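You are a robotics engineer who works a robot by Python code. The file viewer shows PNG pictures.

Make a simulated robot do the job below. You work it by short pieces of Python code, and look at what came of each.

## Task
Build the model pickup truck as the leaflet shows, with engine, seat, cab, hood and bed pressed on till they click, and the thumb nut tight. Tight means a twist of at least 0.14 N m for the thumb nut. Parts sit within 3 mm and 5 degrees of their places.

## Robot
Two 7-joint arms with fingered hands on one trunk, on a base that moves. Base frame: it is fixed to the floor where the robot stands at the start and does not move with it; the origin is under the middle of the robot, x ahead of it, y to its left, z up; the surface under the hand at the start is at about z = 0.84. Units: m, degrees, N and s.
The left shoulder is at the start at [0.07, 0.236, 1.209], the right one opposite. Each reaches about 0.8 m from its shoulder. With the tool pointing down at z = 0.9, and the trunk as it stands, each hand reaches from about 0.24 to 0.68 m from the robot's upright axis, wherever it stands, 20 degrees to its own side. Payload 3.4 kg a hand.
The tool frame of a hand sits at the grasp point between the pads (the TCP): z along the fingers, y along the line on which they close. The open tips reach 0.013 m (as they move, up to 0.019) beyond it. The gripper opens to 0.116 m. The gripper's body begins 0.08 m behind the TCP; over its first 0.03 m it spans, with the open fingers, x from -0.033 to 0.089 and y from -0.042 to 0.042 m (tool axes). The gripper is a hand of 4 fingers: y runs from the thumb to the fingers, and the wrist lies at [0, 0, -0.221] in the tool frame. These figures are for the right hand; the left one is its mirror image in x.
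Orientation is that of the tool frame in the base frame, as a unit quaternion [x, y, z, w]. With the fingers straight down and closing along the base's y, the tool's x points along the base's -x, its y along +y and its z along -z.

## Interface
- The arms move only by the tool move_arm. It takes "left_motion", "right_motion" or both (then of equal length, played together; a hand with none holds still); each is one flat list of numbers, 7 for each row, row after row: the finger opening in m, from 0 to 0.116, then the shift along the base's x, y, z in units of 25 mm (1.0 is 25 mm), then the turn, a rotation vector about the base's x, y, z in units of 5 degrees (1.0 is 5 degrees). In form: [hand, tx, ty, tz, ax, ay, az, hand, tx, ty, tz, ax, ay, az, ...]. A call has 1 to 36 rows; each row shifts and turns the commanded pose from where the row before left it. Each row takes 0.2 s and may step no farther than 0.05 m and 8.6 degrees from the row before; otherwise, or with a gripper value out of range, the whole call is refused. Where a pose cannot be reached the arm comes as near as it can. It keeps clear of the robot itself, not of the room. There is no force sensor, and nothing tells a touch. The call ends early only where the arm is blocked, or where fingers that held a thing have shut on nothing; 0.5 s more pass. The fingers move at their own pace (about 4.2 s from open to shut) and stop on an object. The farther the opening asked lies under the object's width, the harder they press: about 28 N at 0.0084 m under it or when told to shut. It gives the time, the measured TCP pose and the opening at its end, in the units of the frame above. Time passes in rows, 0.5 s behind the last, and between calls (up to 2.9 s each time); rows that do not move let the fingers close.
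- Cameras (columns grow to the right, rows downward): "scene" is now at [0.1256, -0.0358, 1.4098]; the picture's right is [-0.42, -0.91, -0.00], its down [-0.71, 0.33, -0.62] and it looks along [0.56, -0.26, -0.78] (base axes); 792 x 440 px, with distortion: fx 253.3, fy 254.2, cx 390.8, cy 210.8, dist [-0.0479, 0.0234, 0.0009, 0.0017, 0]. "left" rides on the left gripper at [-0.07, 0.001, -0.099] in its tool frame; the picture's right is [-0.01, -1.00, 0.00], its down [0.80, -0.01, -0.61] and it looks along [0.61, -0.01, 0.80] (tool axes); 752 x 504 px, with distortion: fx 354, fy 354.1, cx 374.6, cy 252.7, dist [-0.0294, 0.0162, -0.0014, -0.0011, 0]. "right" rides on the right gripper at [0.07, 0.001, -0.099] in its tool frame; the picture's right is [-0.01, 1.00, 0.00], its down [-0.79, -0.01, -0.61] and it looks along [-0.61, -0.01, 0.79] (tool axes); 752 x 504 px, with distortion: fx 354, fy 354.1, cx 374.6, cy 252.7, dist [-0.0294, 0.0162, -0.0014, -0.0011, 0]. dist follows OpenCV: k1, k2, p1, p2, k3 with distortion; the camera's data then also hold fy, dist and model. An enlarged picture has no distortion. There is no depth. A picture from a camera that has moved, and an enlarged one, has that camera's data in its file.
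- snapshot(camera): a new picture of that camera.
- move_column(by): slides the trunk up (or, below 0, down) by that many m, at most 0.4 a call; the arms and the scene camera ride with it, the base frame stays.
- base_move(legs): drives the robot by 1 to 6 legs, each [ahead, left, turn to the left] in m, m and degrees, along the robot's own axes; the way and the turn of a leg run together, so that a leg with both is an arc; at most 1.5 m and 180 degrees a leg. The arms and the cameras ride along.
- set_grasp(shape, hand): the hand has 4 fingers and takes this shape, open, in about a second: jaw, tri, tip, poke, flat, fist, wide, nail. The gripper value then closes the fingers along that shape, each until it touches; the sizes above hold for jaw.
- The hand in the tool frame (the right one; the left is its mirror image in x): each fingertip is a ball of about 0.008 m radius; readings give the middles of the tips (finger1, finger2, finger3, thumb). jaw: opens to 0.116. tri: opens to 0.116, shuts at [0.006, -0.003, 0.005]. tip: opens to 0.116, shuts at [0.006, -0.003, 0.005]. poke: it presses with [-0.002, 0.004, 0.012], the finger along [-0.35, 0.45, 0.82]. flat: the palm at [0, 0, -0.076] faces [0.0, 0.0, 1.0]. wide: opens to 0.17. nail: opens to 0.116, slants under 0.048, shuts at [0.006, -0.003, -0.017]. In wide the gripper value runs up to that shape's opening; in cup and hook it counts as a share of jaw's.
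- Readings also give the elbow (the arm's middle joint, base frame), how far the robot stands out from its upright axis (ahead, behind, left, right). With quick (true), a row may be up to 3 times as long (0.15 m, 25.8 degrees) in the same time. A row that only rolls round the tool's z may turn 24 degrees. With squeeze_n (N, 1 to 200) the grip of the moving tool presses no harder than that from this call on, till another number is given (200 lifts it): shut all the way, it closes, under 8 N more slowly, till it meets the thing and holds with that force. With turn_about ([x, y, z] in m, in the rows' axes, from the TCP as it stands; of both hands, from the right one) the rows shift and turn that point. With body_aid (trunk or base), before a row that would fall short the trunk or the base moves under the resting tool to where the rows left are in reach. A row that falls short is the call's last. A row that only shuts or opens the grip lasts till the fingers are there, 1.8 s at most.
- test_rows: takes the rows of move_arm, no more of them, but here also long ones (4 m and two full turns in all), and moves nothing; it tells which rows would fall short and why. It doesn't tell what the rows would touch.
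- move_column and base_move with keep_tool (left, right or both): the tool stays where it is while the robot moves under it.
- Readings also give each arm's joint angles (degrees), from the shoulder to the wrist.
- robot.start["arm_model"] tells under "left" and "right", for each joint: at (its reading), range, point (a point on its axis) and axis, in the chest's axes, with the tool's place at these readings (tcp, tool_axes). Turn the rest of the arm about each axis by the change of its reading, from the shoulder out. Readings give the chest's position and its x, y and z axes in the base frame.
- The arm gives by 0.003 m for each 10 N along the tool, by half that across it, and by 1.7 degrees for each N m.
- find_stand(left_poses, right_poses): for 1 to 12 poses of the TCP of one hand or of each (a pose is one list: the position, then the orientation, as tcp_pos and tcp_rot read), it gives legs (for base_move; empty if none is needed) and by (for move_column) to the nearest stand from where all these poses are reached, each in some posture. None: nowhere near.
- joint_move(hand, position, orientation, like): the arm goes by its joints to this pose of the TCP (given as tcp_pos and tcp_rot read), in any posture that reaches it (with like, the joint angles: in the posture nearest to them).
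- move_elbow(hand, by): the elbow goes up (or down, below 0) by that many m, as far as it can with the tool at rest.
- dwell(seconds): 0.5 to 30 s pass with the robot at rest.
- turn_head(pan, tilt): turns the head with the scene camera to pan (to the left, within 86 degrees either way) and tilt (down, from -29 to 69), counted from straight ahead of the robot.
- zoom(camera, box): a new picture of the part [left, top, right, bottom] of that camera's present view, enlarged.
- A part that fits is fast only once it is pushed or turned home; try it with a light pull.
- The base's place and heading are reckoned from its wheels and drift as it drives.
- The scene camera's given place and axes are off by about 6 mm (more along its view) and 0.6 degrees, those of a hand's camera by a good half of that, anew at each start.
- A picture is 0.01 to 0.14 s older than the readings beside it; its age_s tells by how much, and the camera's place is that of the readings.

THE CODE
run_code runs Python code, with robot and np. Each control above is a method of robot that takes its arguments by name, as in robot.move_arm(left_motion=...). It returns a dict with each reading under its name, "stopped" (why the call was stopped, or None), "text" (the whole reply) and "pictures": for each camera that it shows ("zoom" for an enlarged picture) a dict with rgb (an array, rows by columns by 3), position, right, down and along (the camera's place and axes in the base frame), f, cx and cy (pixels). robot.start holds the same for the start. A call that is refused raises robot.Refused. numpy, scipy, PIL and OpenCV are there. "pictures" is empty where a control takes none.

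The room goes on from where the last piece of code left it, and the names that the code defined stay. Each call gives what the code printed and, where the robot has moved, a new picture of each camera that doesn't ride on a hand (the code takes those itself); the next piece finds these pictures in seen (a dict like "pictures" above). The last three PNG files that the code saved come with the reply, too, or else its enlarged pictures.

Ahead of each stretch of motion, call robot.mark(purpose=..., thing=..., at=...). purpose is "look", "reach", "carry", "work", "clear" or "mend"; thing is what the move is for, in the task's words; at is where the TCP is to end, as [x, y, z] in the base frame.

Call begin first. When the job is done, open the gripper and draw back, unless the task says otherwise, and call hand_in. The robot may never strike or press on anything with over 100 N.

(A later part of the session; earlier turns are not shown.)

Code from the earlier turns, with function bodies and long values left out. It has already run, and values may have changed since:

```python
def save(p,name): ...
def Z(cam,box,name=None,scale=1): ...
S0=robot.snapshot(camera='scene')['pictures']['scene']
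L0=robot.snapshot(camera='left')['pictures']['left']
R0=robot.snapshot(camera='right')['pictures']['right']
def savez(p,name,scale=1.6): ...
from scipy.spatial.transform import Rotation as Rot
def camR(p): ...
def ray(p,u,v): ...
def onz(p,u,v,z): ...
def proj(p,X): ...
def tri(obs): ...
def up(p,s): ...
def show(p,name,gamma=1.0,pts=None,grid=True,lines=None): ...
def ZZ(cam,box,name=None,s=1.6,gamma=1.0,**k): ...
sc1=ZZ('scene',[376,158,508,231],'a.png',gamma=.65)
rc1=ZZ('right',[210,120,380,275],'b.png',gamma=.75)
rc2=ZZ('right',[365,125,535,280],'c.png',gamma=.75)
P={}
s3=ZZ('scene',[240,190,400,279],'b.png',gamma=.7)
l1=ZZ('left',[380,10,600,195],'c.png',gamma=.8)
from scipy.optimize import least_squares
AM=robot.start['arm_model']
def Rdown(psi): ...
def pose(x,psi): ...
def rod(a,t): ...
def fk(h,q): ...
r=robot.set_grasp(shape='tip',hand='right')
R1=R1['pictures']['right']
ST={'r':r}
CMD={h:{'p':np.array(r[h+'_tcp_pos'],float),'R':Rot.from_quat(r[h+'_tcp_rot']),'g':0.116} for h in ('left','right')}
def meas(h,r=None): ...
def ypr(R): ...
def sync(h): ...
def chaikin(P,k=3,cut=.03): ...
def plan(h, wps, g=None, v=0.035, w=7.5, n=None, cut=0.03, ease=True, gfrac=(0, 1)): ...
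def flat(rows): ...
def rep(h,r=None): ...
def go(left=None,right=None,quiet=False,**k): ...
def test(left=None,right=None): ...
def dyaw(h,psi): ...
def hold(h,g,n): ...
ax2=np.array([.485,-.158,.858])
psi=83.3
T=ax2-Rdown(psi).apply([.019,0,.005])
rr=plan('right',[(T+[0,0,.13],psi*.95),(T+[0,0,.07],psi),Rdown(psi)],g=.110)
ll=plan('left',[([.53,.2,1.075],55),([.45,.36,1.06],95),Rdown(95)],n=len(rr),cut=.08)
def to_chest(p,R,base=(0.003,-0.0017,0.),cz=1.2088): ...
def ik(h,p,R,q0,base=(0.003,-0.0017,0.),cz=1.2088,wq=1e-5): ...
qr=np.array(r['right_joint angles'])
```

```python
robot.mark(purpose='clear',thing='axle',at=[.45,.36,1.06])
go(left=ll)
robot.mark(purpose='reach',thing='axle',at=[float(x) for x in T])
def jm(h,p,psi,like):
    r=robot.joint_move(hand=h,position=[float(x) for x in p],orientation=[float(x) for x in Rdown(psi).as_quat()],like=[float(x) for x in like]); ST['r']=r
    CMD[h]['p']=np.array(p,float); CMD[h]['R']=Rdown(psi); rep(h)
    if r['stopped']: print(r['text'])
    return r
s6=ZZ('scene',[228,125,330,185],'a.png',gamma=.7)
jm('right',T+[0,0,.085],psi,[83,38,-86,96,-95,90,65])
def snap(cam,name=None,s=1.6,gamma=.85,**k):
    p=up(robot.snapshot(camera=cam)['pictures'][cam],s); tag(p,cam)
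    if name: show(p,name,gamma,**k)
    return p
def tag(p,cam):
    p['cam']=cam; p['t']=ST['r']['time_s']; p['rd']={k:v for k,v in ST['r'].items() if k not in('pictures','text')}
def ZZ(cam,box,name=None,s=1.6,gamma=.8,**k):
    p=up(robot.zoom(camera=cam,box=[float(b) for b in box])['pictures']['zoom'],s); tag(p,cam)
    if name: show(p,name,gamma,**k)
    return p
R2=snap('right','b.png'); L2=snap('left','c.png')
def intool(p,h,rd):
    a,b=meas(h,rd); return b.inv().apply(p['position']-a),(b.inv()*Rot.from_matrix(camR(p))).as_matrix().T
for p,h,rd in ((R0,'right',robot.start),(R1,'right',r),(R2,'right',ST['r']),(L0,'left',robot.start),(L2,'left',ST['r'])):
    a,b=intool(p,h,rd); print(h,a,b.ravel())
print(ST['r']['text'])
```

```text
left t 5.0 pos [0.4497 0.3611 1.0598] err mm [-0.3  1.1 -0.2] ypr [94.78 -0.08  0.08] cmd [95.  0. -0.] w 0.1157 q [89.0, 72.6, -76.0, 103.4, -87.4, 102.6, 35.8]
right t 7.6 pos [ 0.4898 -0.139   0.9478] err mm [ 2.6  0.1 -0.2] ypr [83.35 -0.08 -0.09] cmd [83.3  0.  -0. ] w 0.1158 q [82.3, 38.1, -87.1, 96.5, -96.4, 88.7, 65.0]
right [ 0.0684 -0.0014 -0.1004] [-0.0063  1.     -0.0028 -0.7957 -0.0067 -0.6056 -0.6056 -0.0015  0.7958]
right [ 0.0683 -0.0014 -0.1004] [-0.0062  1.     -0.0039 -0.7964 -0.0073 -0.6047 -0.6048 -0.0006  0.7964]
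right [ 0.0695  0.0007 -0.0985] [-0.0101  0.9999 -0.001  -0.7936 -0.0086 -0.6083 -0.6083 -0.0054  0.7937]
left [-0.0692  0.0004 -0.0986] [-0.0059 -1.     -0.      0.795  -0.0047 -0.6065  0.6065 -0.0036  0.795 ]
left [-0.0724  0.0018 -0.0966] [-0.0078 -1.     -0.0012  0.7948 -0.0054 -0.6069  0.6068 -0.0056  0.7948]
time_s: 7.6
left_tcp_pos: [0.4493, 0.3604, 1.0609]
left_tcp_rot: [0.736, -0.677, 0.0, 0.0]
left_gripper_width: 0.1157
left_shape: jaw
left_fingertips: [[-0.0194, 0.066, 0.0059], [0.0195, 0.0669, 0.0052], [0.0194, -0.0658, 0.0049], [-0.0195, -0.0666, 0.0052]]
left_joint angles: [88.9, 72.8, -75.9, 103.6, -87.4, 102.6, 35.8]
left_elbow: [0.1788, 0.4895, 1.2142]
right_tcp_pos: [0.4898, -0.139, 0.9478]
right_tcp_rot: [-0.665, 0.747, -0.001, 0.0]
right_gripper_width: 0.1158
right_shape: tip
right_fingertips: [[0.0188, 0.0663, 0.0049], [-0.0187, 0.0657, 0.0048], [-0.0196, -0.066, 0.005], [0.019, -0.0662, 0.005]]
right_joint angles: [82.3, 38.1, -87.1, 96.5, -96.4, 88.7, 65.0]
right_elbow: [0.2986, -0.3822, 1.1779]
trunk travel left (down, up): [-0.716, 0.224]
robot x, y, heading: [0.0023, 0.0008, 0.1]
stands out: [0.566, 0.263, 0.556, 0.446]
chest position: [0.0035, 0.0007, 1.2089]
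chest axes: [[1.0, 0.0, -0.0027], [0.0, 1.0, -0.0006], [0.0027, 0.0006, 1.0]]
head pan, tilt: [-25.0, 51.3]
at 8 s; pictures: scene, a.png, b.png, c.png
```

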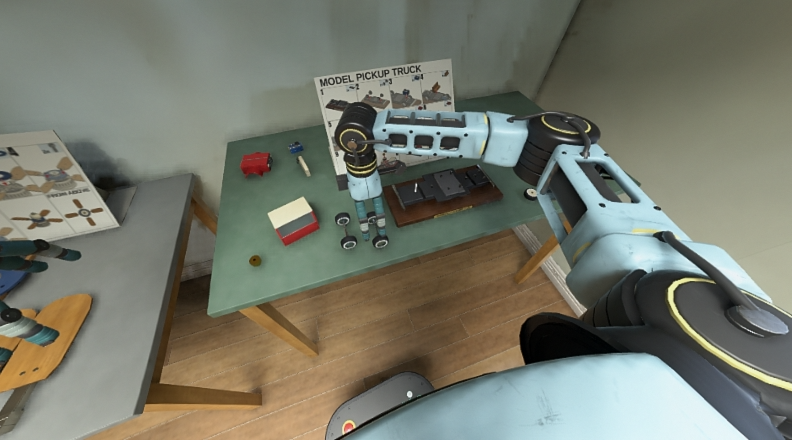

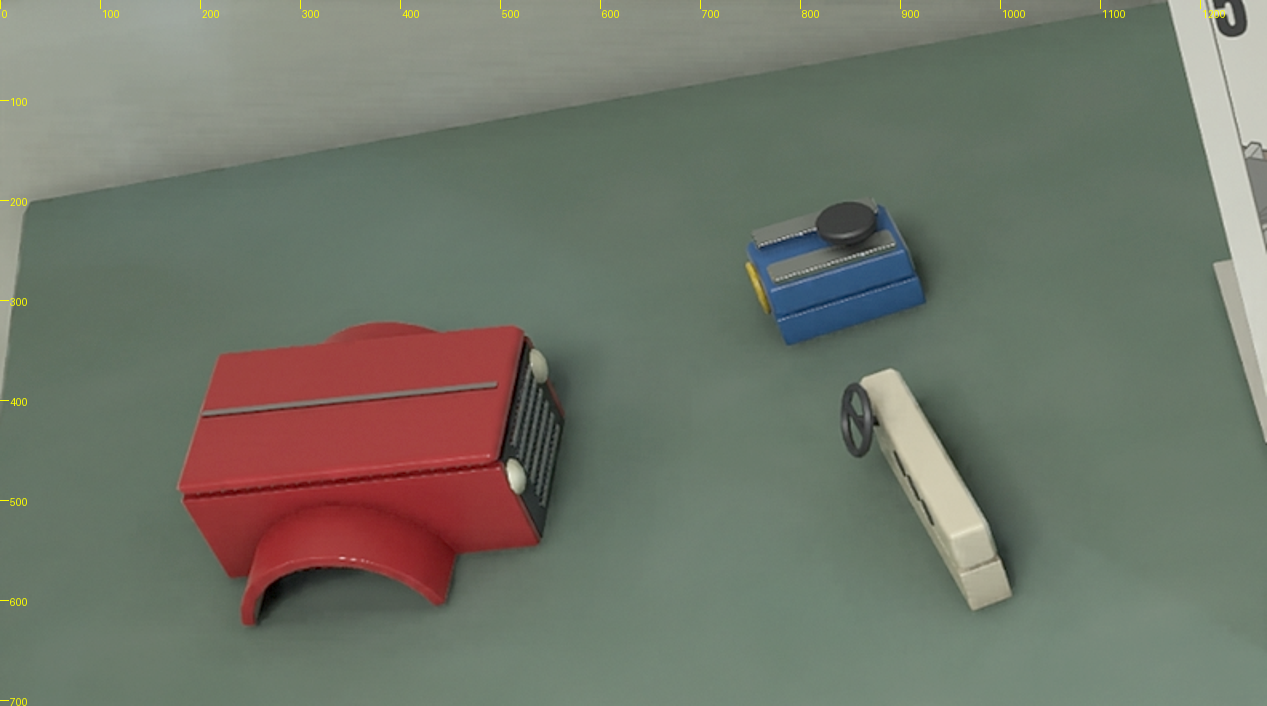

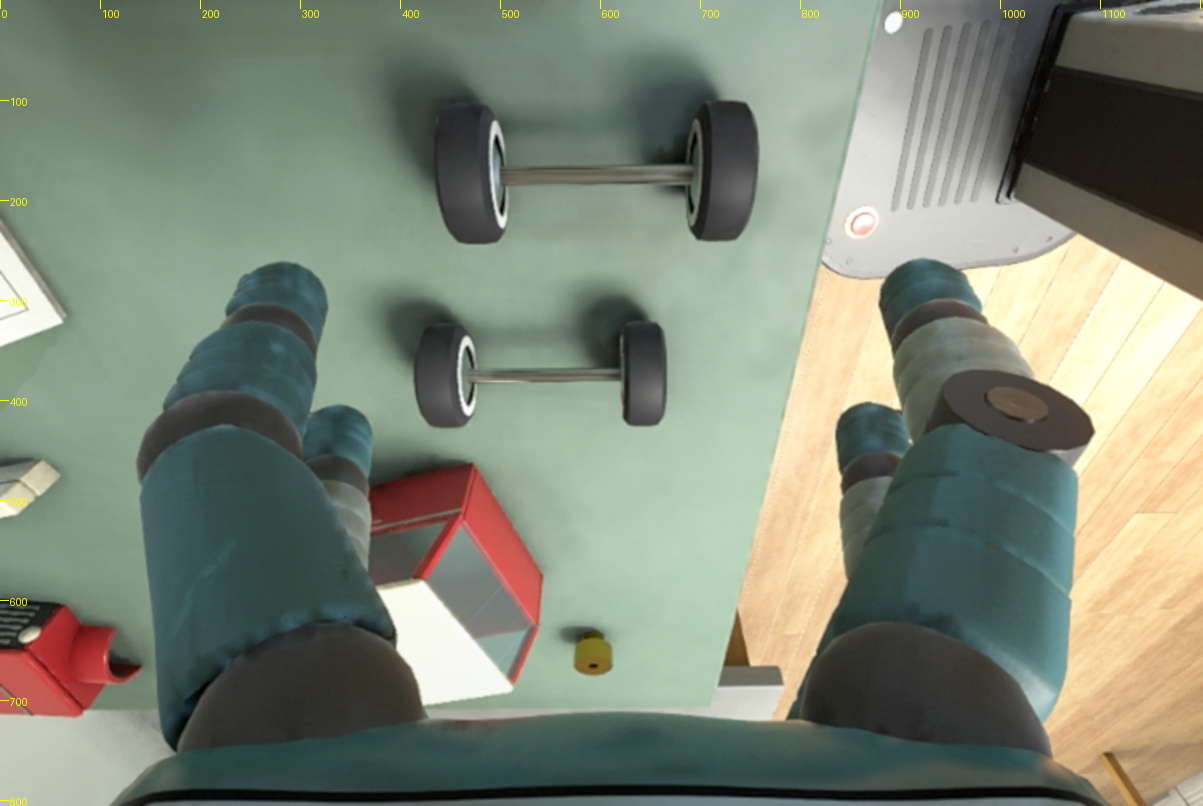

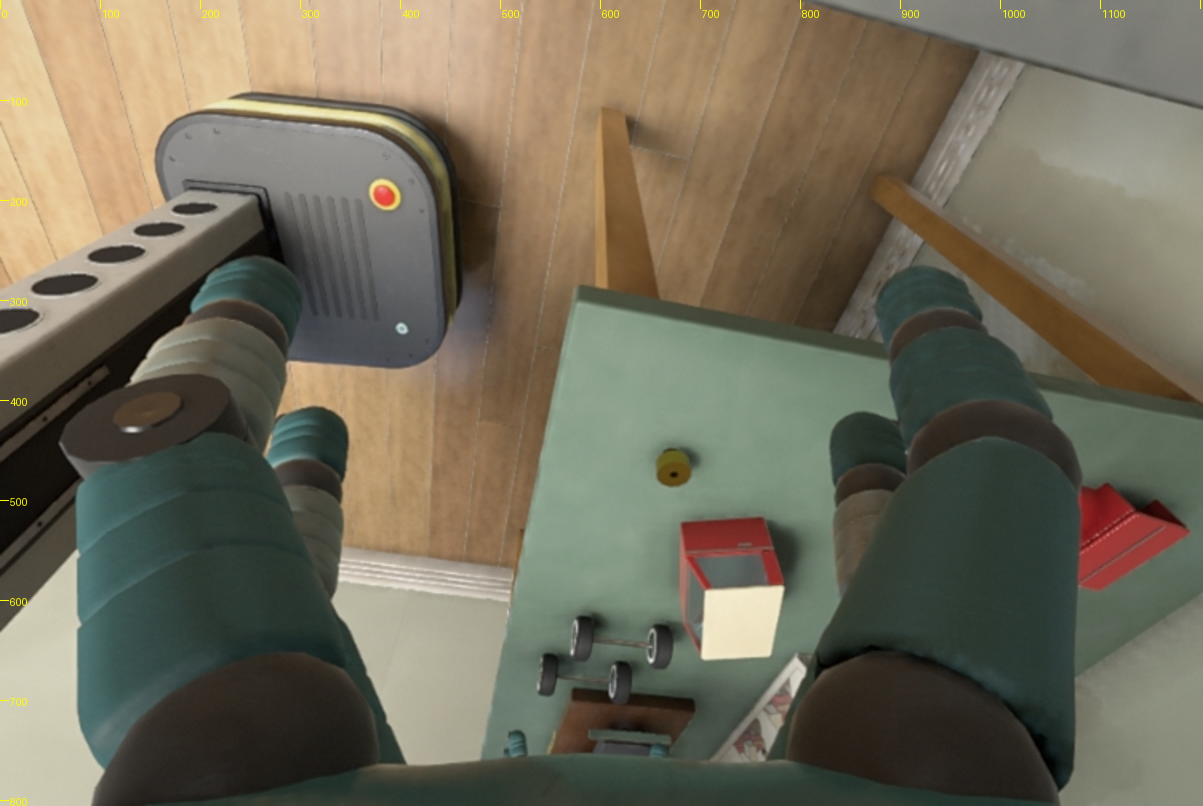

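```python
def orth(M):
    U,_,Vt=np.linalg.svd(M); return U@Vt
EXT={'right':{'t':np.array([.0697,.0008,-.099]),'R':orth(np.array([[-.009,1,-.002],[-.794,-.008,-.608],[-.608,-.005,.794]]).T)},
     'left':{'t':np.array([-.070,.001,-.0986]),'R':orth(np.array([[-.007,-1,0],[.795,-.005,-.6066],[.6066,-.005,.795]]).T)}}
def withpose(p,t,R):
    q=dict(p); q['position']=np.array(t,float); q['right'],q['down'],q['along']=np.array(R).T; return q
def toolcam(p,h=None):
    h=h or p['cam']; return withpose(p,EXT[h]['t'],EXT[h]['R'])
def ballrim(p,c,r,n=40):
    c=np.array(c,float); d=c-p['position']; D=np.linalg.norm(d); d/=D; a=np.cross(d,[0.3,.5,.8]); a/=np.linalg.norm(a); b=np.cross(d,a)
    t=np.linspace(0,2*np.pi,n)[:,None]; return c-d*r*r/D+r*np.sqrt(1-r*r/D/D)*(np.cos(t)*a+np.sin(t)*b)
tips=[[sx*.019,sy*.066,.005] for sx in(1,-1) for sy in(1,-1)]
fa=ZZ('right',[90,150,300,290]); fb=ZZ('right',[460,150,670,290])
for p,n in((fa,'a.png'),(fb,'b.png')):
    q=toolcam(p); show(q,n,.7,lines=[ballrim(q,c,.008) for c in tips])
ra=ZZ('right',[210,55,540,276],'c.png')
```

```text
at 8 s; pictures: a.png, b.png, c.png
```

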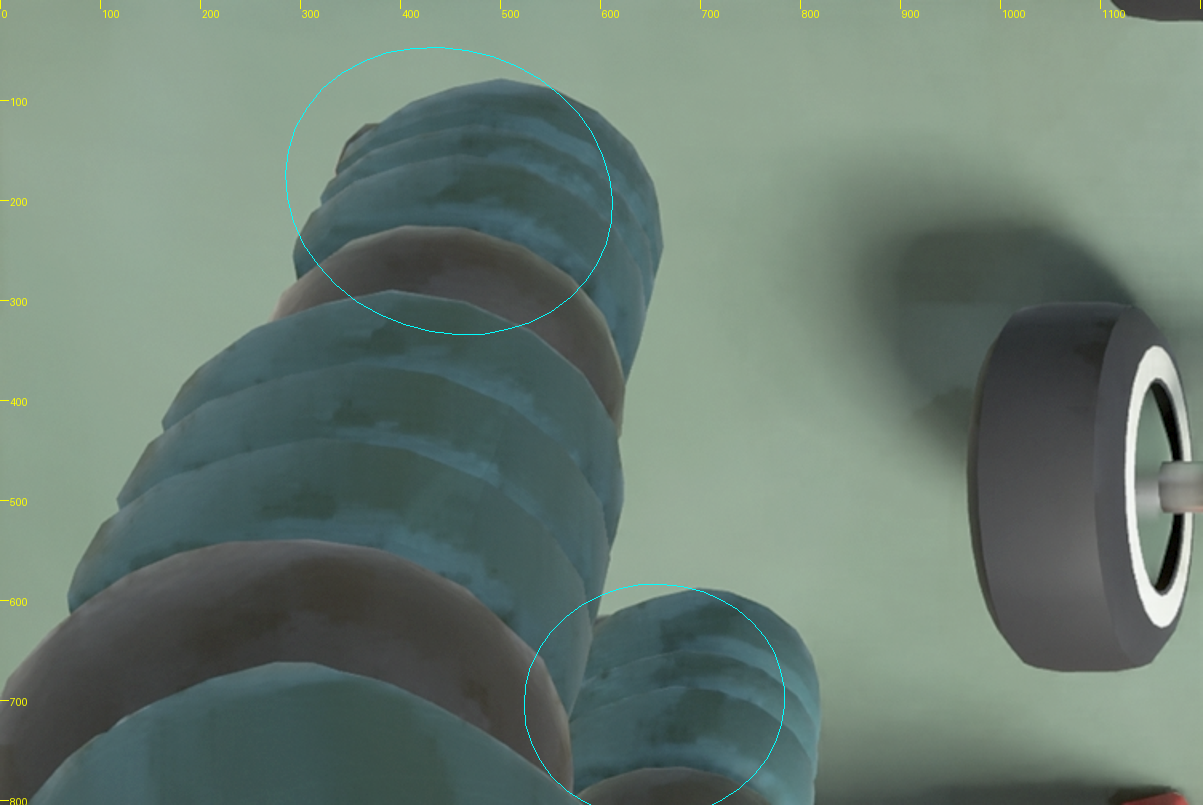

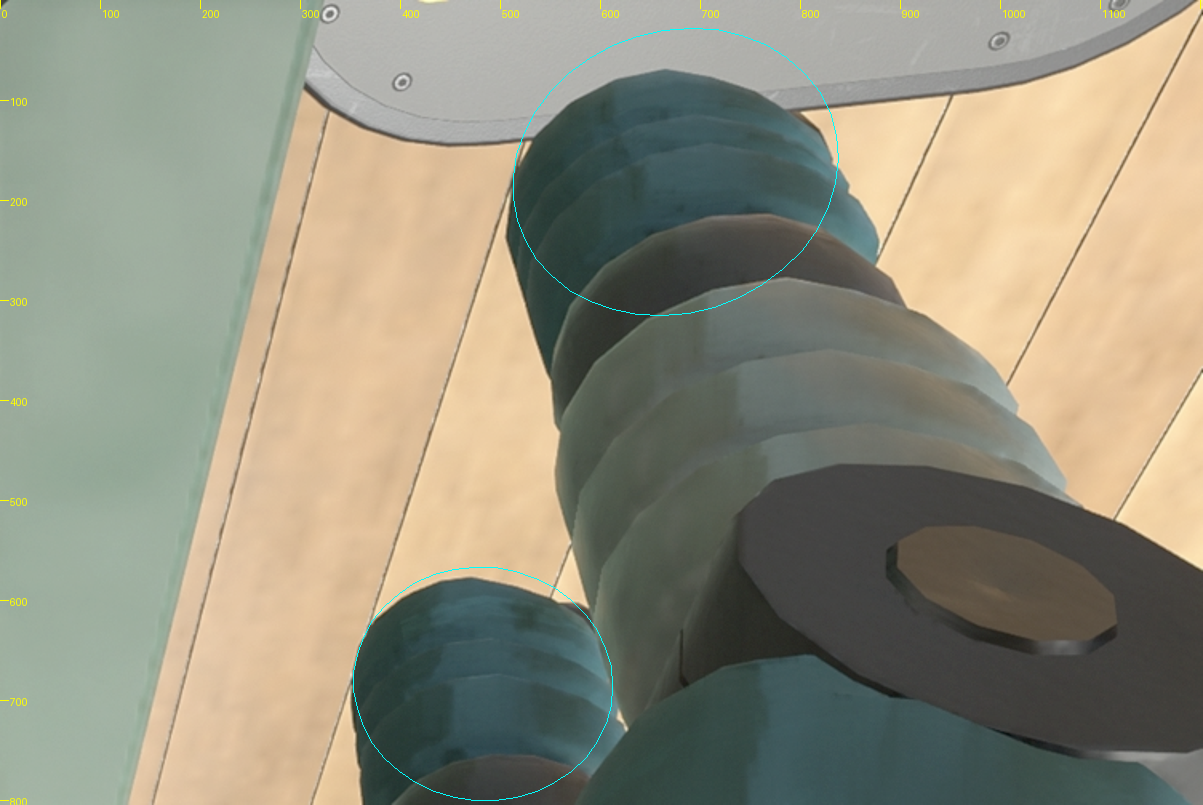

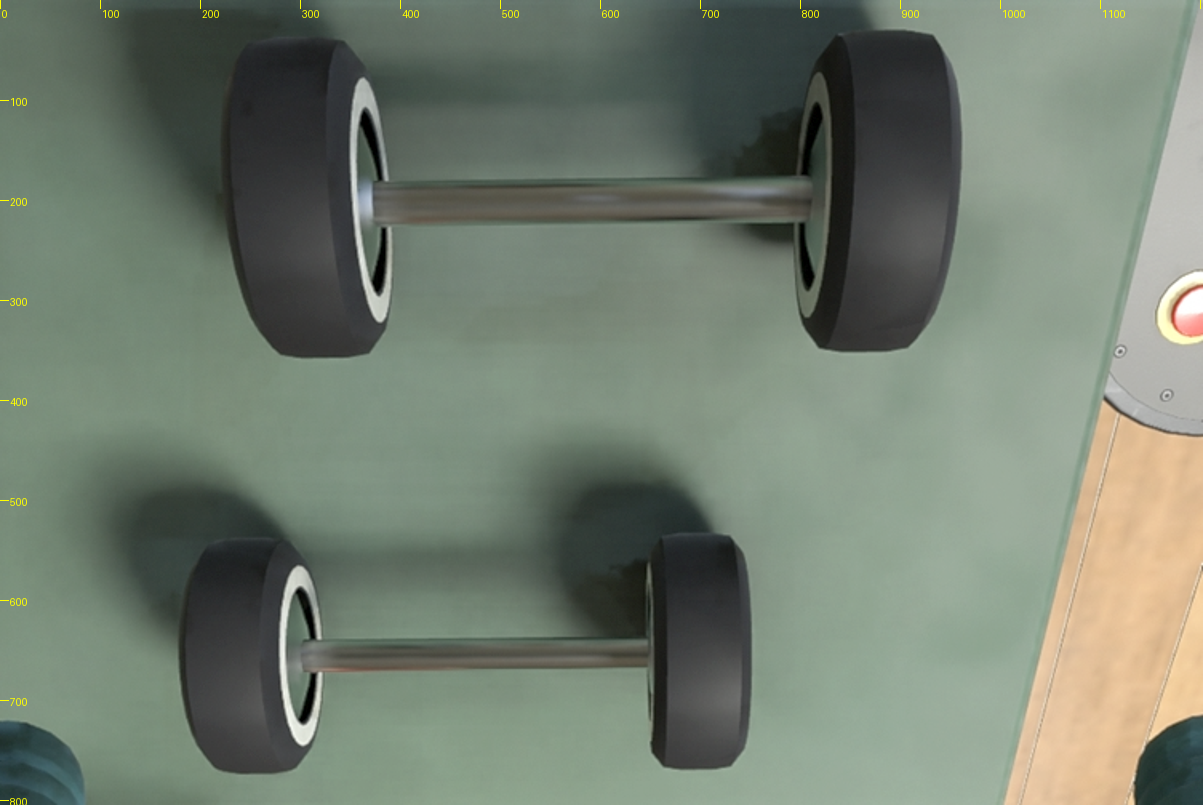

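```python
EXT['right']['t']=np.array([.0697,-.0004,-.099])
def cmdcam(p,P=None,R=None):
    h=p['cam']; P=CMD[h]['p'] if P is None else P; R=CMD[h]['R'] if R is None else R
    return withpose(p,P+R.apply(EXT[h]['t']),R.as_matrix()@EXT[h]['R'])
for nm,q in (('given',ra),('cmd',cmdcam(ra)),('read',cmdcam(ra,*meas('right')))):
    for e in (((372,204),(812,200)),((302,656),(650,652))):
        a,b=[onz(q,u,v,.858) for u,v in e]; print(nm,a,b,(a+b)/2,np.linalg.norm(a-b),np.degrees(np.arctan2(*(a-b)[1::-1])))
print(tri([(ra,372,204),(s3,1051,238)]),tri([(ra,812,200),(l1,662,660)]),tri([(ra,302,656),(s3,820,247)]),tri([(ra,650,652),(l1,336,516)]))
# wheel diameter
o,d1=ray(ra,885,30);o,d2=ray(ra,865,351); D=np.linalg.norm((onz(ra,875,200,.858)-o)); print(2*D*np.sin(np.arccos(d1@d2)/2))
```

```text
given [ 0.5194 -0.1604  0.858 ] [ 0.4575 -0.1531  0.858 ] [ 0.4885 -0.1568  0.858 ] 0.06232292216243627 -6.717679907856588
given [ 0.5499 -0.086   0.858 ] [ 0.4881 -0.0791  0.858 ] [ 0.519  -0.0825  0.858 ] 0.062161047871298745 -6.409603937530149
cmd [ 0.5178 -0.1606  0.858 ] [ 0.4557 -0.1533  0.858 ] [ 0.4867 -0.157   0.858 ] 0.06253462337102562 -6.749299217471127
cmd [ 0.5483 -0.086   0.858 ] [ 0.4864 -0.079   0.858 ] [ 0.5174 -0.0825  0.858 ] 0.06236612748885003 -6.486984705301523
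read [ 0.5205 -0.1607  0.858 ] [ 0.4584 -0.1534  0.858 ] [ 0.4894 -0.157   0.858 ] 0.062477778128679974 -6.673121636127626
read [ 0.5509 -0.0861  0.858 ] [ 0.489  -0.0792  0.858 ] [ 0.52   -0.0826  0.858 ] 0.062297105825387625 -6.375988118181026
(array([ 0.5184, -0.1615,  0.8568]), [0.0017604003725709384, 0.001760400372571051]) (array([ 0.4561, -0.1529,  0.8601]), [0.0018440342933700937, 0.001844034293370101]) (array([ 0.5481, -0.0876,  0.8584]), [0.0017627289558690314, 0.0017627289558689247]) (array([ 0.4864, -0.0785,  0.8587]), [0.0019464991634388807, 0.0019464991634389167])
0.041686649953422514
at 8 s; pictures: none, as the robot has not moved
```

```python
ax2=np.array([.4867,-.157,.859]); ax1=np.array([.5174,-.0825,.859])
T=ax2-Rdown(psi).apply([.019,0,.005])
robot.mark(purpose='reach',thing='axle',at=[float(x) for x in T])
r=go(right=plan('right',[(T+[0,0,.03],0),(T,0)],g=.107,v=.025))
print(r['right_fingertips'],r['pictures'].keys())
R3=snap('right','a.png'); s7=ZZ('scene',[325,195,405,255],'b.png')
```

```text
right t 9.8 pos [ 0.4897 -0.1376  0.8624] err mm [ 0.8  0.5 -1.6] ypr [83.19  0.09 -0.08] cmd [83.3  0.  -0. ] w 0.1067 q [74.5, 35.7, -91.2, 91.0, -103.0, 80.0, 63.4]
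[[0.0195, 0.0619, 0.0047], [-0.0182, 0.0611, 0.0049], [-0.0192, -0.061, 0.0051], [0.0194, -0.061, 0.0042]] dict_keys([])
at 10 s; pictures: scene, a.png, b.png
```

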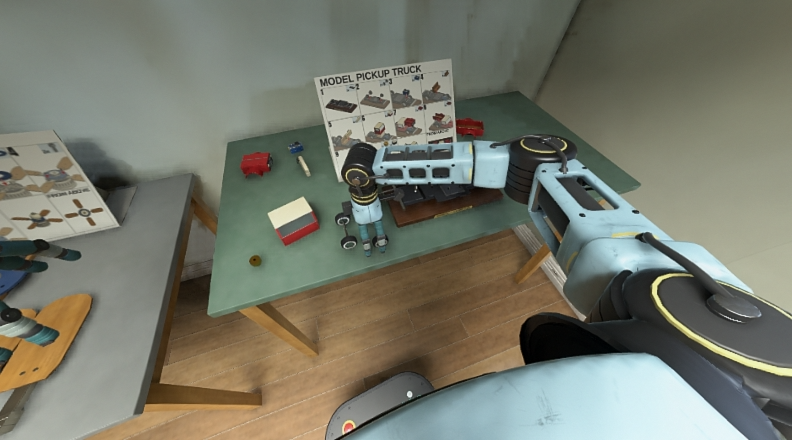

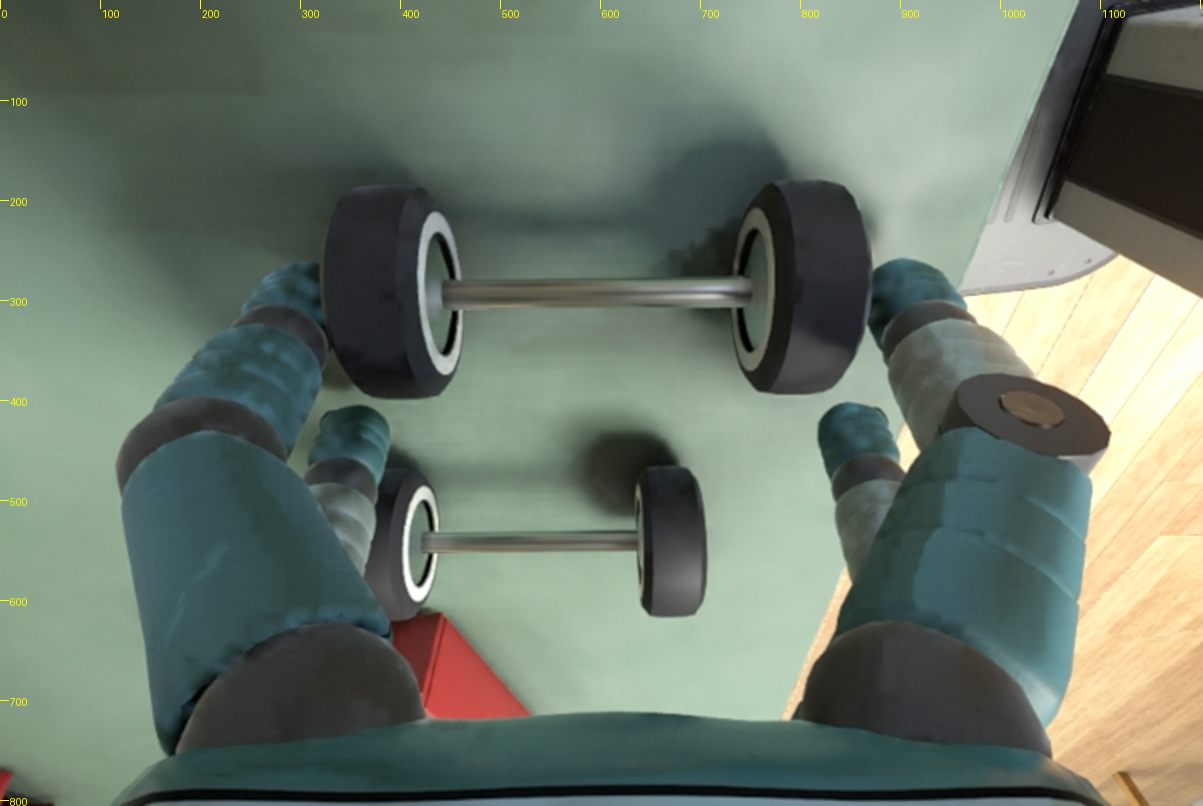

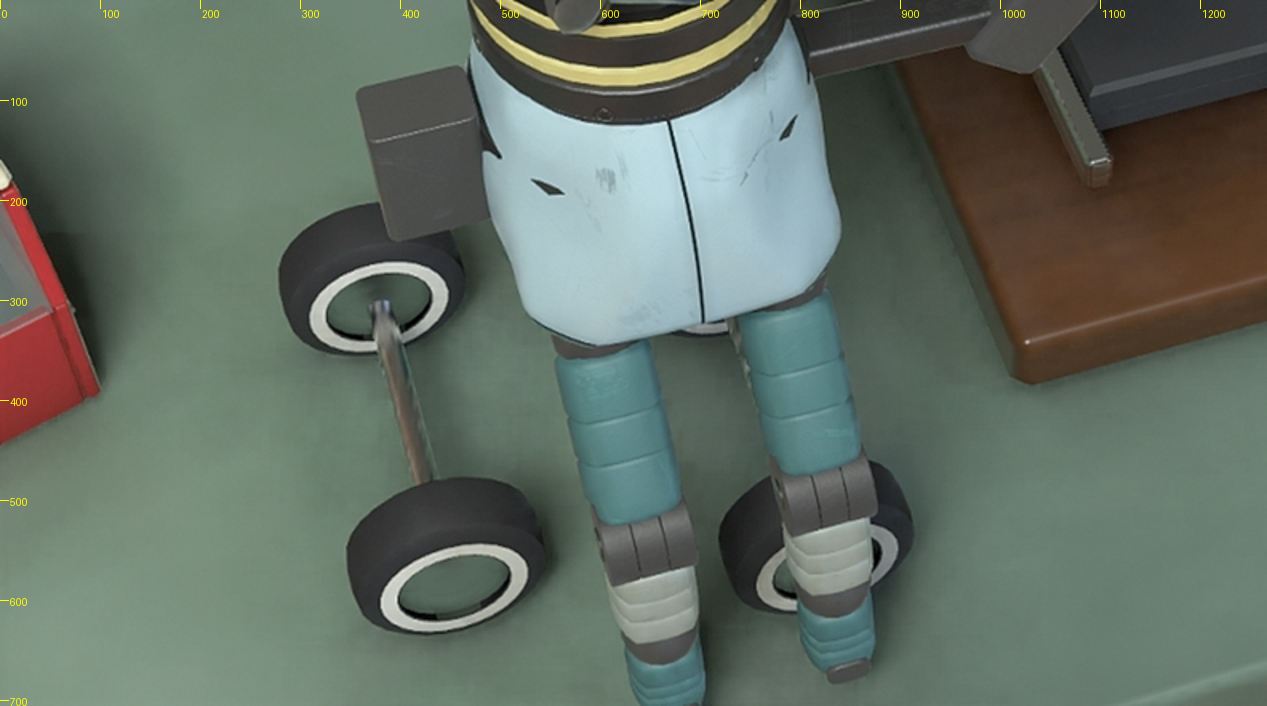

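```python
rb=ZZ('right',[190,105,560,395],'a.png')
q=toolcam(R3)
for z in (.002,.005,.008):
    a,b=onz(q,443,295,z),onz(q,750,292,z); print(a,b,(a+b)/2,np.linalg.norm(a-b))
```

```text
[ 0.0197 -0.0314  0.002 ] [0.0197 0.0287 0.002 ] [ 0.0197 -0.0013  0.002 ] 0.060109937880070144
[ 0.0182 -0.0323  0.005 ] [0.0183 0.0296 0.005 ] [ 0.0182 -0.0014  0.005 ] 0.061895381579478166
[ 0.0167 -0.0332  0.008 ] [0.0168 0.0305 0.008 ] [ 0.0167 -0.0014  0.008 ] 0.0636808252788862
at 10 s; pictures: a.png
```

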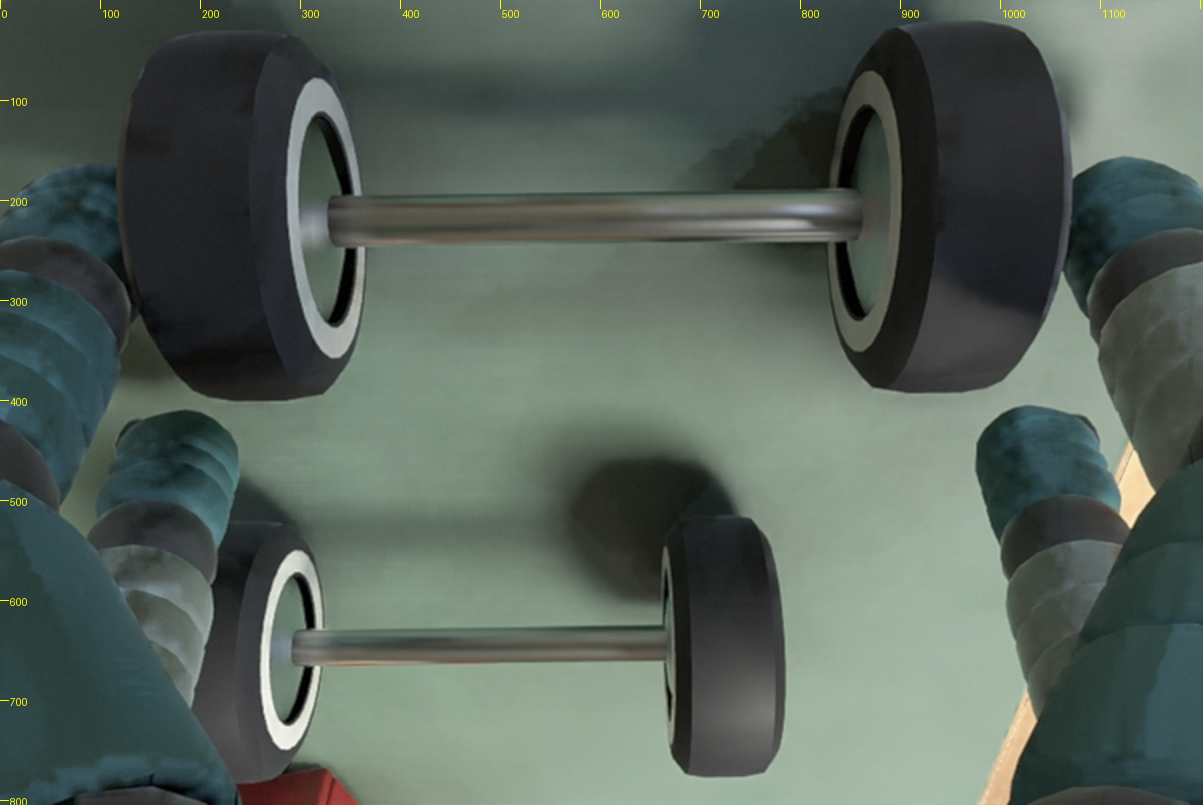

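```python
r=go(right=hold('right',.087,2))
print(r['right_fingertips'])
rb2=ZZ('right',[190,105,560,395],'a.png')
```

```text
right t 11.7 pos [ 0.4895 -0.1375  0.8627] err mm [ 0.6  0.6 -1.3] ypr [83.19  0.09 -0.08] cmd [83.3  0.  -0. ] w 0.0922 q [74.5, 35.7, -91.2, 91.1, -103.0, 80.0, 63.5]
[[0.0196, 0.0541, 0.0052], [-0.0191, 0.0462, 0.0072], [-0.0191, -0.047, 0.0076], [0.0187, -0.0549, 0.0052]]
at 12 s; pictures: scene, a.png
```

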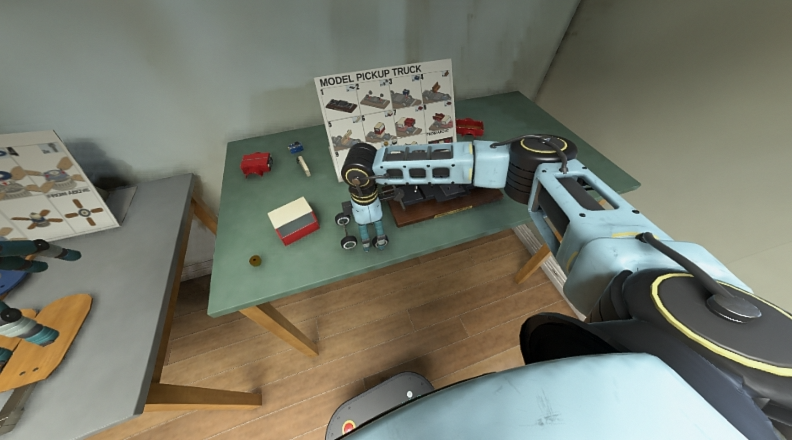

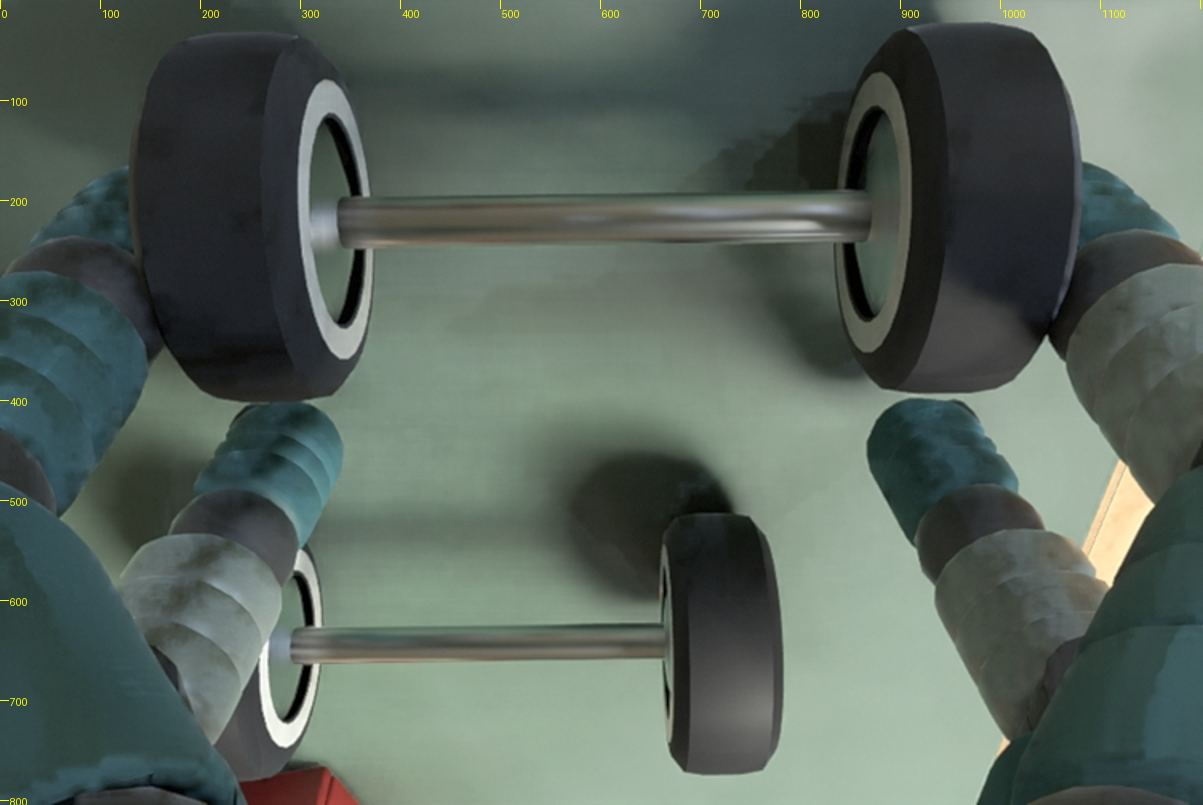

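```python
G={'rgNf':[(sc1,466,396),(rc2,518,406)],'rgNr':[(sc1,444,403),(rc2,549,408)],'fgNf':[(sc1,947,273),(rc1,579,362)],'fgNr':[(sc1,928,278),(rc1,612,364)]}
for k,o in G.items(): P[k],e=tri(o); print(k,P[k],e)
a=[onz(rc2,u,v,.881) for u,v in ((520,420),(551,422),(468,641),(499,643))]; rg=np.mean(a,0); print(a,rg)
a=[onz(rc1,u,v,.881) for u,v in ((574,376),(609,379),(584,608),(614,612))]; fg=np.mean(a,0); print(a,fg)
psi=83.6
T=np.array([rg[0],rg[1],.876])-Rdown(psi).apply([.018,0,.0055])
robot.mark(purpose='carry',thing='axle',at=[float(x) for x in T])
c=CMD['right']['p']
rr=plan('right',[(c+[0,0,.095],0),([T[0],T[1],c[2]+.095],.3),(T+[0,0,.055],.3)],cut=.04)
print(len(rr)); r=go(right=rr)
R4=snap('right','a.png'); r4a=ZZ('right',[190,0,560,248],'b.png')
```

```text
rgNf [ 0.5106 -0.3199  0.8762] [0.001447493125916356, 0.0014474931259162583]
rgNr [ 0.5114 -0.313   0.8757] [0.0014945924811712978, 0.0014945924811713852]
fgNf [ 0.493  -0.4798  0.8746] [0.0016768659593030773, 0.001676865959303037]
fgNr [ 0.4933 -0.4727  0.8753] [0.0016385703195845797, 0.00163857031958461]
[array([ 0.513 , -0.3196,  0.881 ]), array([ 0.5136, -0.3129,  0.881 ]), array([ 0.5723, -0.3263,  0.881 ]), array([ 0.573 , -0.3189,  0.881 ])] [ 0.543  -0.3194  0.881 ]
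[array([ 0.4948, -0.4794,  0.881 ]), array([ 0.4956, -0.4721,  0.881 ]), array([ 0.5539, -0.4862,  0.881 ]), array([ 0.5551, -0.4794,  0.881 ])] [ 0.5249 -0.4793  0.881 ]
10
right t 14.4 pos [ 0.546  -0.3008  0.9363] err mm [ 1.   0.7 -0.2] ypr [83.68 -0.17  0.15] cmd [83.6  0.  -0. ] w 0.0723 q [80.1, 50.2, -84.4, 80.1, -95.9, 86.6, 36.0]
at 14 s; pictures: scene, a.png, b.png
```

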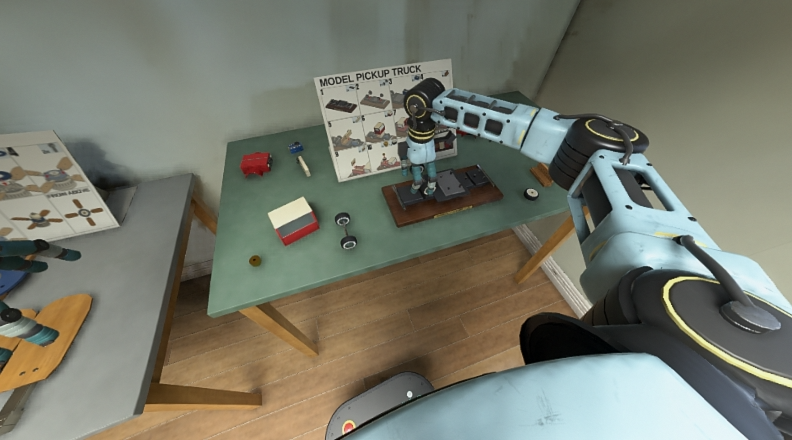

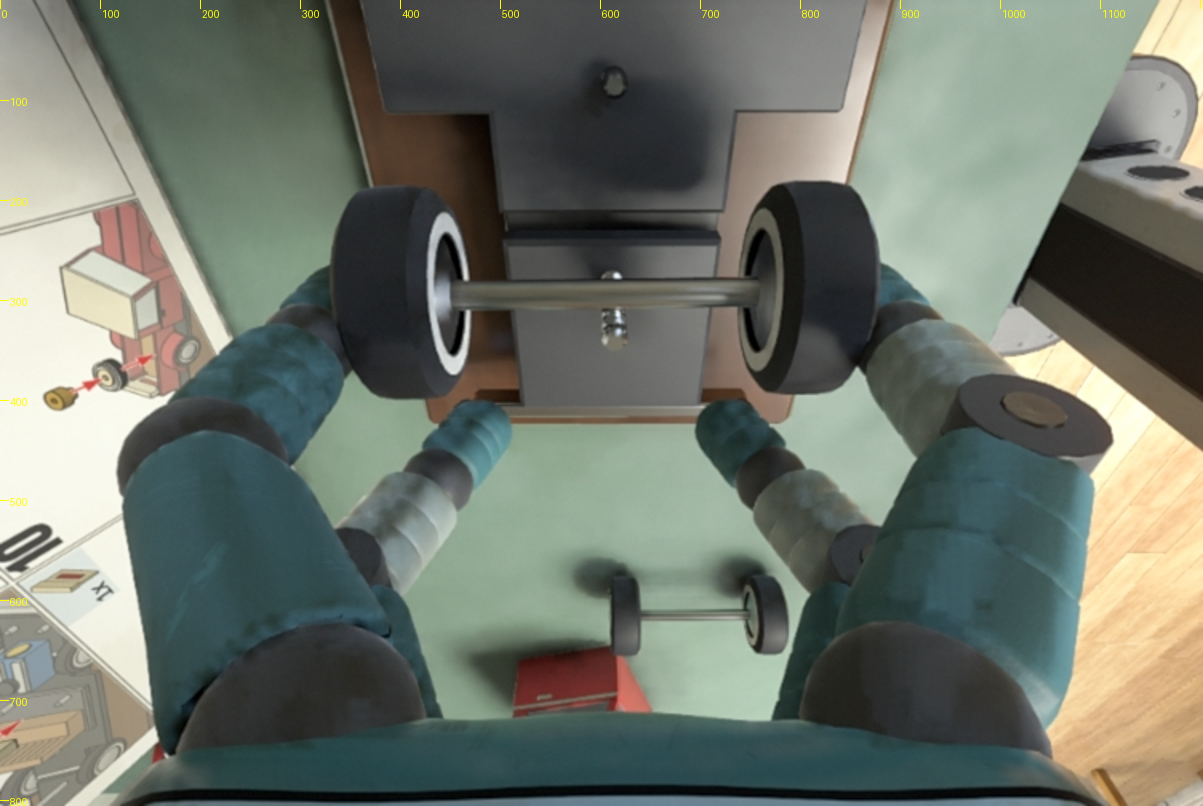

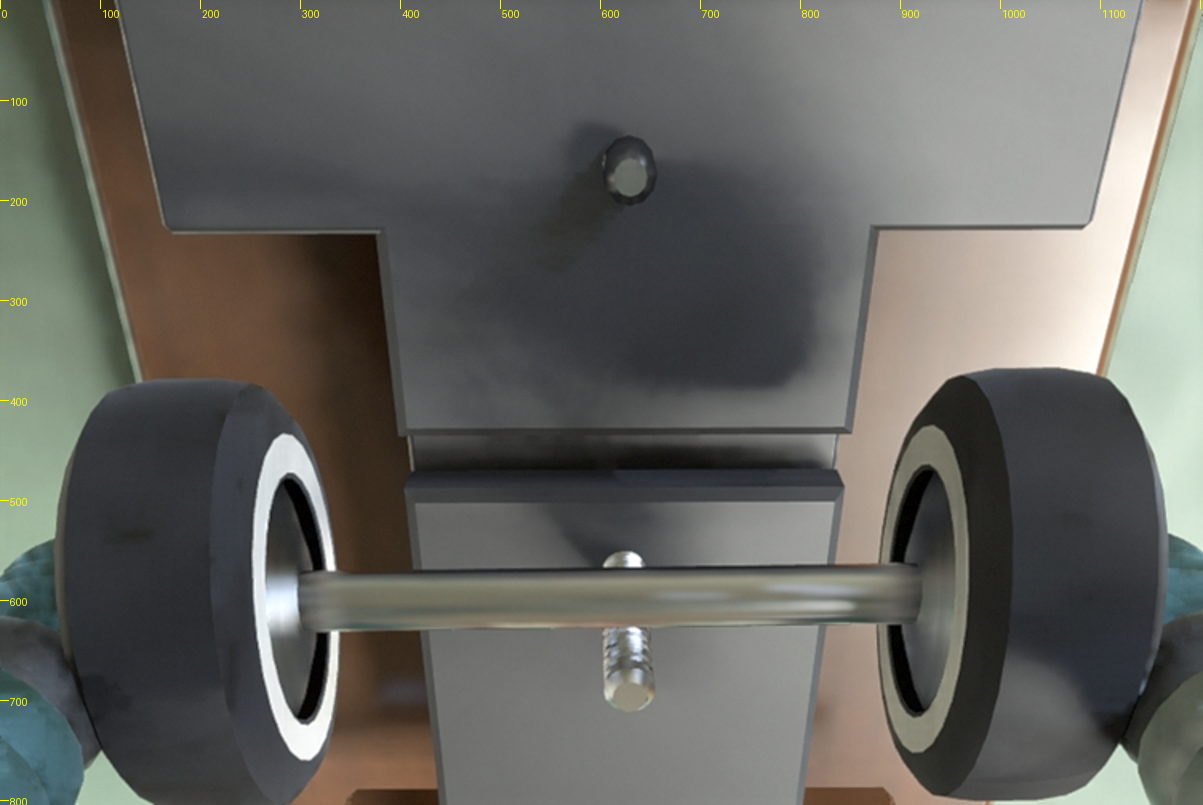

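```python
print(r['right_fingertips'])
R4b=snap('right','a.png')
q=toolcam(r4a)
a,b=onz(q,300,602,.0055),onz(q,921,592,.0055); print('rod',a,b,(a+b)/2,np.linalg.norm(a-b))
for z in (.054,.056,.058):
    print(z)
    pts=[onz(q,u,v,z+.0012) for u,v in ((399,436),(852,433),(404,488),(844,485))]; print(' groove',np.array(pts),np.mean(pts,0))
    pts=[onz(q,u,v,z) for u,v in ((163,232),(1092,227))]; print(' plate',pts,np.linalg.norm(pts[0]-pts[1]))
    print(' pin',onz(q,630,177,z-.009),'stud',onz(q,629,696,z-.036))
for nm,qq in (('given',r4a),('cmd',cmdcam(r4a))):
  for k,o in {'bedpin':[(qq,630,177),(rc2,358,543)],'stud':[(qq,629,696),(rc2,601,633)],'plRN':[(qq,1092,227),(rc2,427,308)],'plRF':[(qq,163,232),(rc2,348,715)]}.items(): print(nm,k,*tri(o))
```

```text
[[0.0192, 0.0531, 0.0055], [-0.0187, 0.0288, 0.0063], [-0.0185, -0.029, 0.0063], [0.0184, -0.0518, 0.0055]]
rod [ 0.0177 -0.0309  0.0055] [0.0182 0.0316 0.0055] [0.018  0.0004 0.0055] 0.06249275553133963
0.054
 groove [[ 0.0176 -0.0277  0.0552]
 [ 0.0174  0.0337  0.0552]
 [ 0.0103 -0.0279  0.0552]
 [ 0.0102  0.0335  0.0552]] [0.0139 0.0029 0.0552]
 plate [array([ 0.043 , -0.0533,  0.054 ]), array([0.0425, 0.0594, 0.054 ])] 0.11264293449235624
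 pin [0.0496 0.0031 0.045 ] stud [-0.0012  0.0028  0.018 ]
0.056
 groove [[ 0.0169 -0.0281  0.0572]
 [ 0.0167  0.0341  0.0572]
 [ 0.0095 -0.0282  0.0572]
 [ 0.0094  0.0339  0.0572]] [0.0131 0.0029 0.0572]
 plate [array([ 0.0426, -0.054 ,  0.056 ]), array([0.0421, 0.0601, 0.056 ])] 0.11411539115238704
 pin [0.0493 0.0032 0.047 ] stud [-0.0024  0.0028  0.02  ]
0.058
 groove [[ 0.0162 -0.0284  0.0592]
 [ 0.016   0.0346  0.0592]
 [ 0.0088 -0.0286  0.0592]
 [ 0.0086  0.0344  0.0592]] [0.0124 0.003  0.0592]
 plate [array([ 0.0423, -0.0547,  0.058 ]), array([0.0418, 0.0609, 0.058 ])] 0.11558784781241785
 pin [0.049  0.0032 0.049 ] stud [-0.0036  0.0029  0.022 ]
given bedpin [ 0.5358 -0.3532  0.8945] [0.0013962348897786142, 0.0013962348897786235]
given stud [ 0.541  -0.3049  0.9222] [0.0012187782166566108, 0.0012187782166564673]
given plRN [ 0.4831 -0.341   0.8882] [0.0013786160159507792, 0.0013786160159507705]
given plRF [ 0.591  -0.3528  0.8857] [0.0013968331289525987, 0.001396833128952558]
cmd bedpin [ 0.5363 -0.3527  0.8939] [0.0018870398811122204, 0.001887039881112184]
cmd stud [ 0.5415 -0.3043  0.9222] [0.0018742205932626005, 0.0018742205932625509]
cmd plRN [ 0.4832 -0.3404  0.8881] [0.0019784768433001474, 0.0019784768433002095]
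cmd plRF [ 0.5923 -0.3522  0.8842] [0.0018092949320425297, 0.0018092949320425223]
at 14 s; pictures: a.png
```

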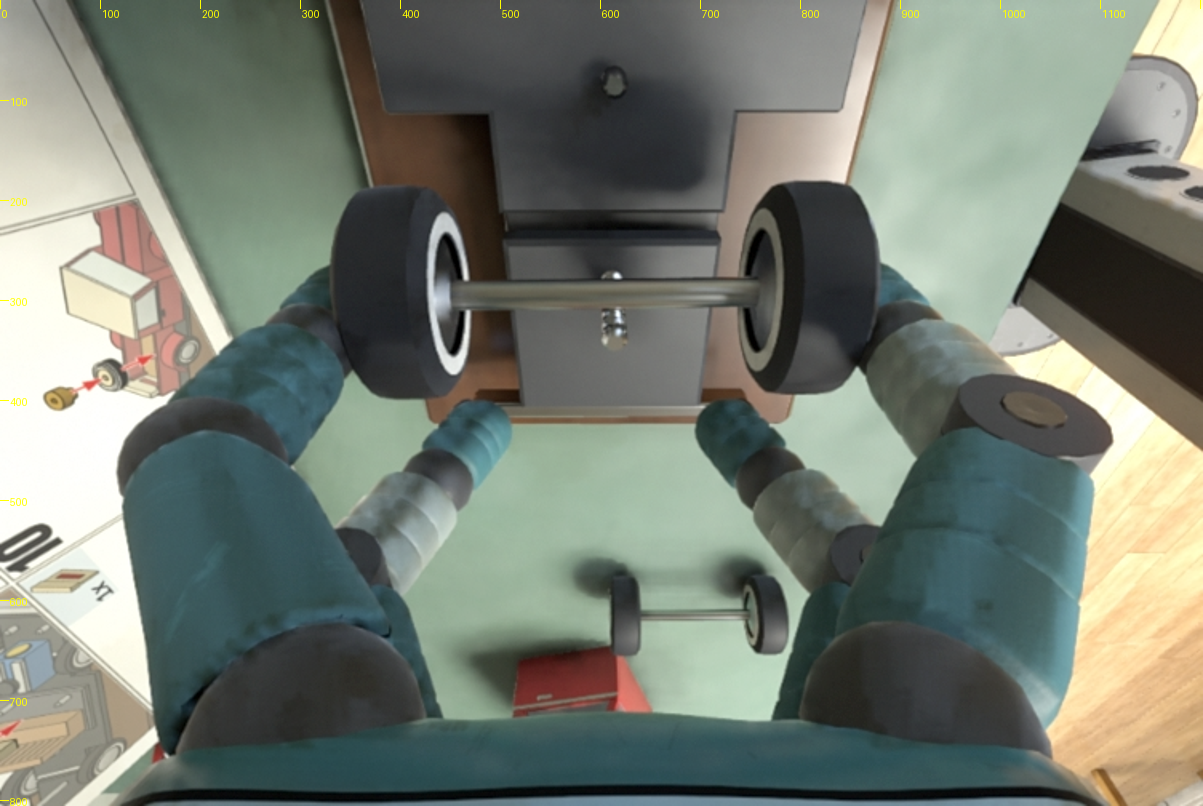

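```python
NOM={'right':{'t':np.array([.0697,.0008,-.099]),'R':EXT['right']['R'].copy()},'left':{'t':EXT['left']['t'].copy(),'R':EXT['left']['R'].copy()}}
def cam2tcp(p,h):
    R=camR(p)@NOM[h]['R'].T; return np.array(p['position'])-R@NOM[h]['t'],Rot.from_matrix(R)
for nm,p in (('R2',R2),('ra',ra),('R3',R3),('rb',rb),('rb2',rb2),('R4',R4),('R4b',R4b)):
    a,b=cam2tcp(p,'right'); m,mr=meas('right',p['rd']); print(nm,a,ypr(b),'read',m,ypr(mr))
print(CMD['right']['p'])
for p in (S0,s6,s7,snap('scene')): print(p['position'],p['along'],p['right'])
r4b=ZZ('right',[240,200,520,450],'a.png'); r4c=ZZ('right',[0,100,260,420],'b.png'); s8=ZZ('scene',[376,158,508,231],'c.png',gamma=.65)
```

```text
R2 [ 0.49   -0.1388  0.9473] [83.3008 -0.1055 -0.0628] read [ 0.4898 -0.139   0.9478] [83.3527 -0.0762 -0.0856]
ra [ 0.49   -0.1388  0.9473] [83.3008 -0.1055 -0.0628] read [ 0.4898 -0.139   0.9478] [83.3527 -0.0762 -0.0856]
R3 [ 0.4906 -0.1402  0.8639] [83.2836 -0.0044 -0.1426] read [ 0.4897 -0.1376  0.8624] [83.191   0.0857 -0.0761]
rb [ 0.4906 -0.1402  0.8639] [83.2836 -0.0044 -0.1426] read [ 0.4897 -0.1376  0.8624] [83.191   0.0857 -0.0761]
rb2 [ 0.4904 -0.1401  0.8642] [83.284  -0.0123 -0.1264] read [ 0.4895 -0.1375  0.8627] [83.191   0.0857 -0.0761]
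R4 [ 0.5454 -0.3025  0.9357] [83.7831 -0.0606  0.0081] read [ 0.546  -0.3008  0.9363] [83.6765 -0.1708  0.1529]
R4b [ 0.5454 -0.3025  0.9357] [83.7831 -0.0606  0.0081] read [ 0.546  -0.3008  0.9363] [83.6765 -0.1708  0.1529]
[ 0.545  -0.3015  0.9365]
[ 0.1256 -0.0358  1.4098] [ 0.5643 -0.2632 -0.7825] [-0.423  -0.9061 -0.0003]
[ 0.1248 -0.0336  1.4099] [ 0.5648 -0.2643 -0.7817] [-0.423  -0.9061  0.0008]
[ 0.1259 -0.0325  1.4102] [ 0.5642 -0.265  -0.782 ] [-0.423  -0.9061  0.0019]
[ 0.126  -0.0332  1.4102] [ 0.5641 -0.2646 -0.7821] [-0.423  -0.9061  0.0014]
at 14 s; pictures: a.png, b.png, c.png
```

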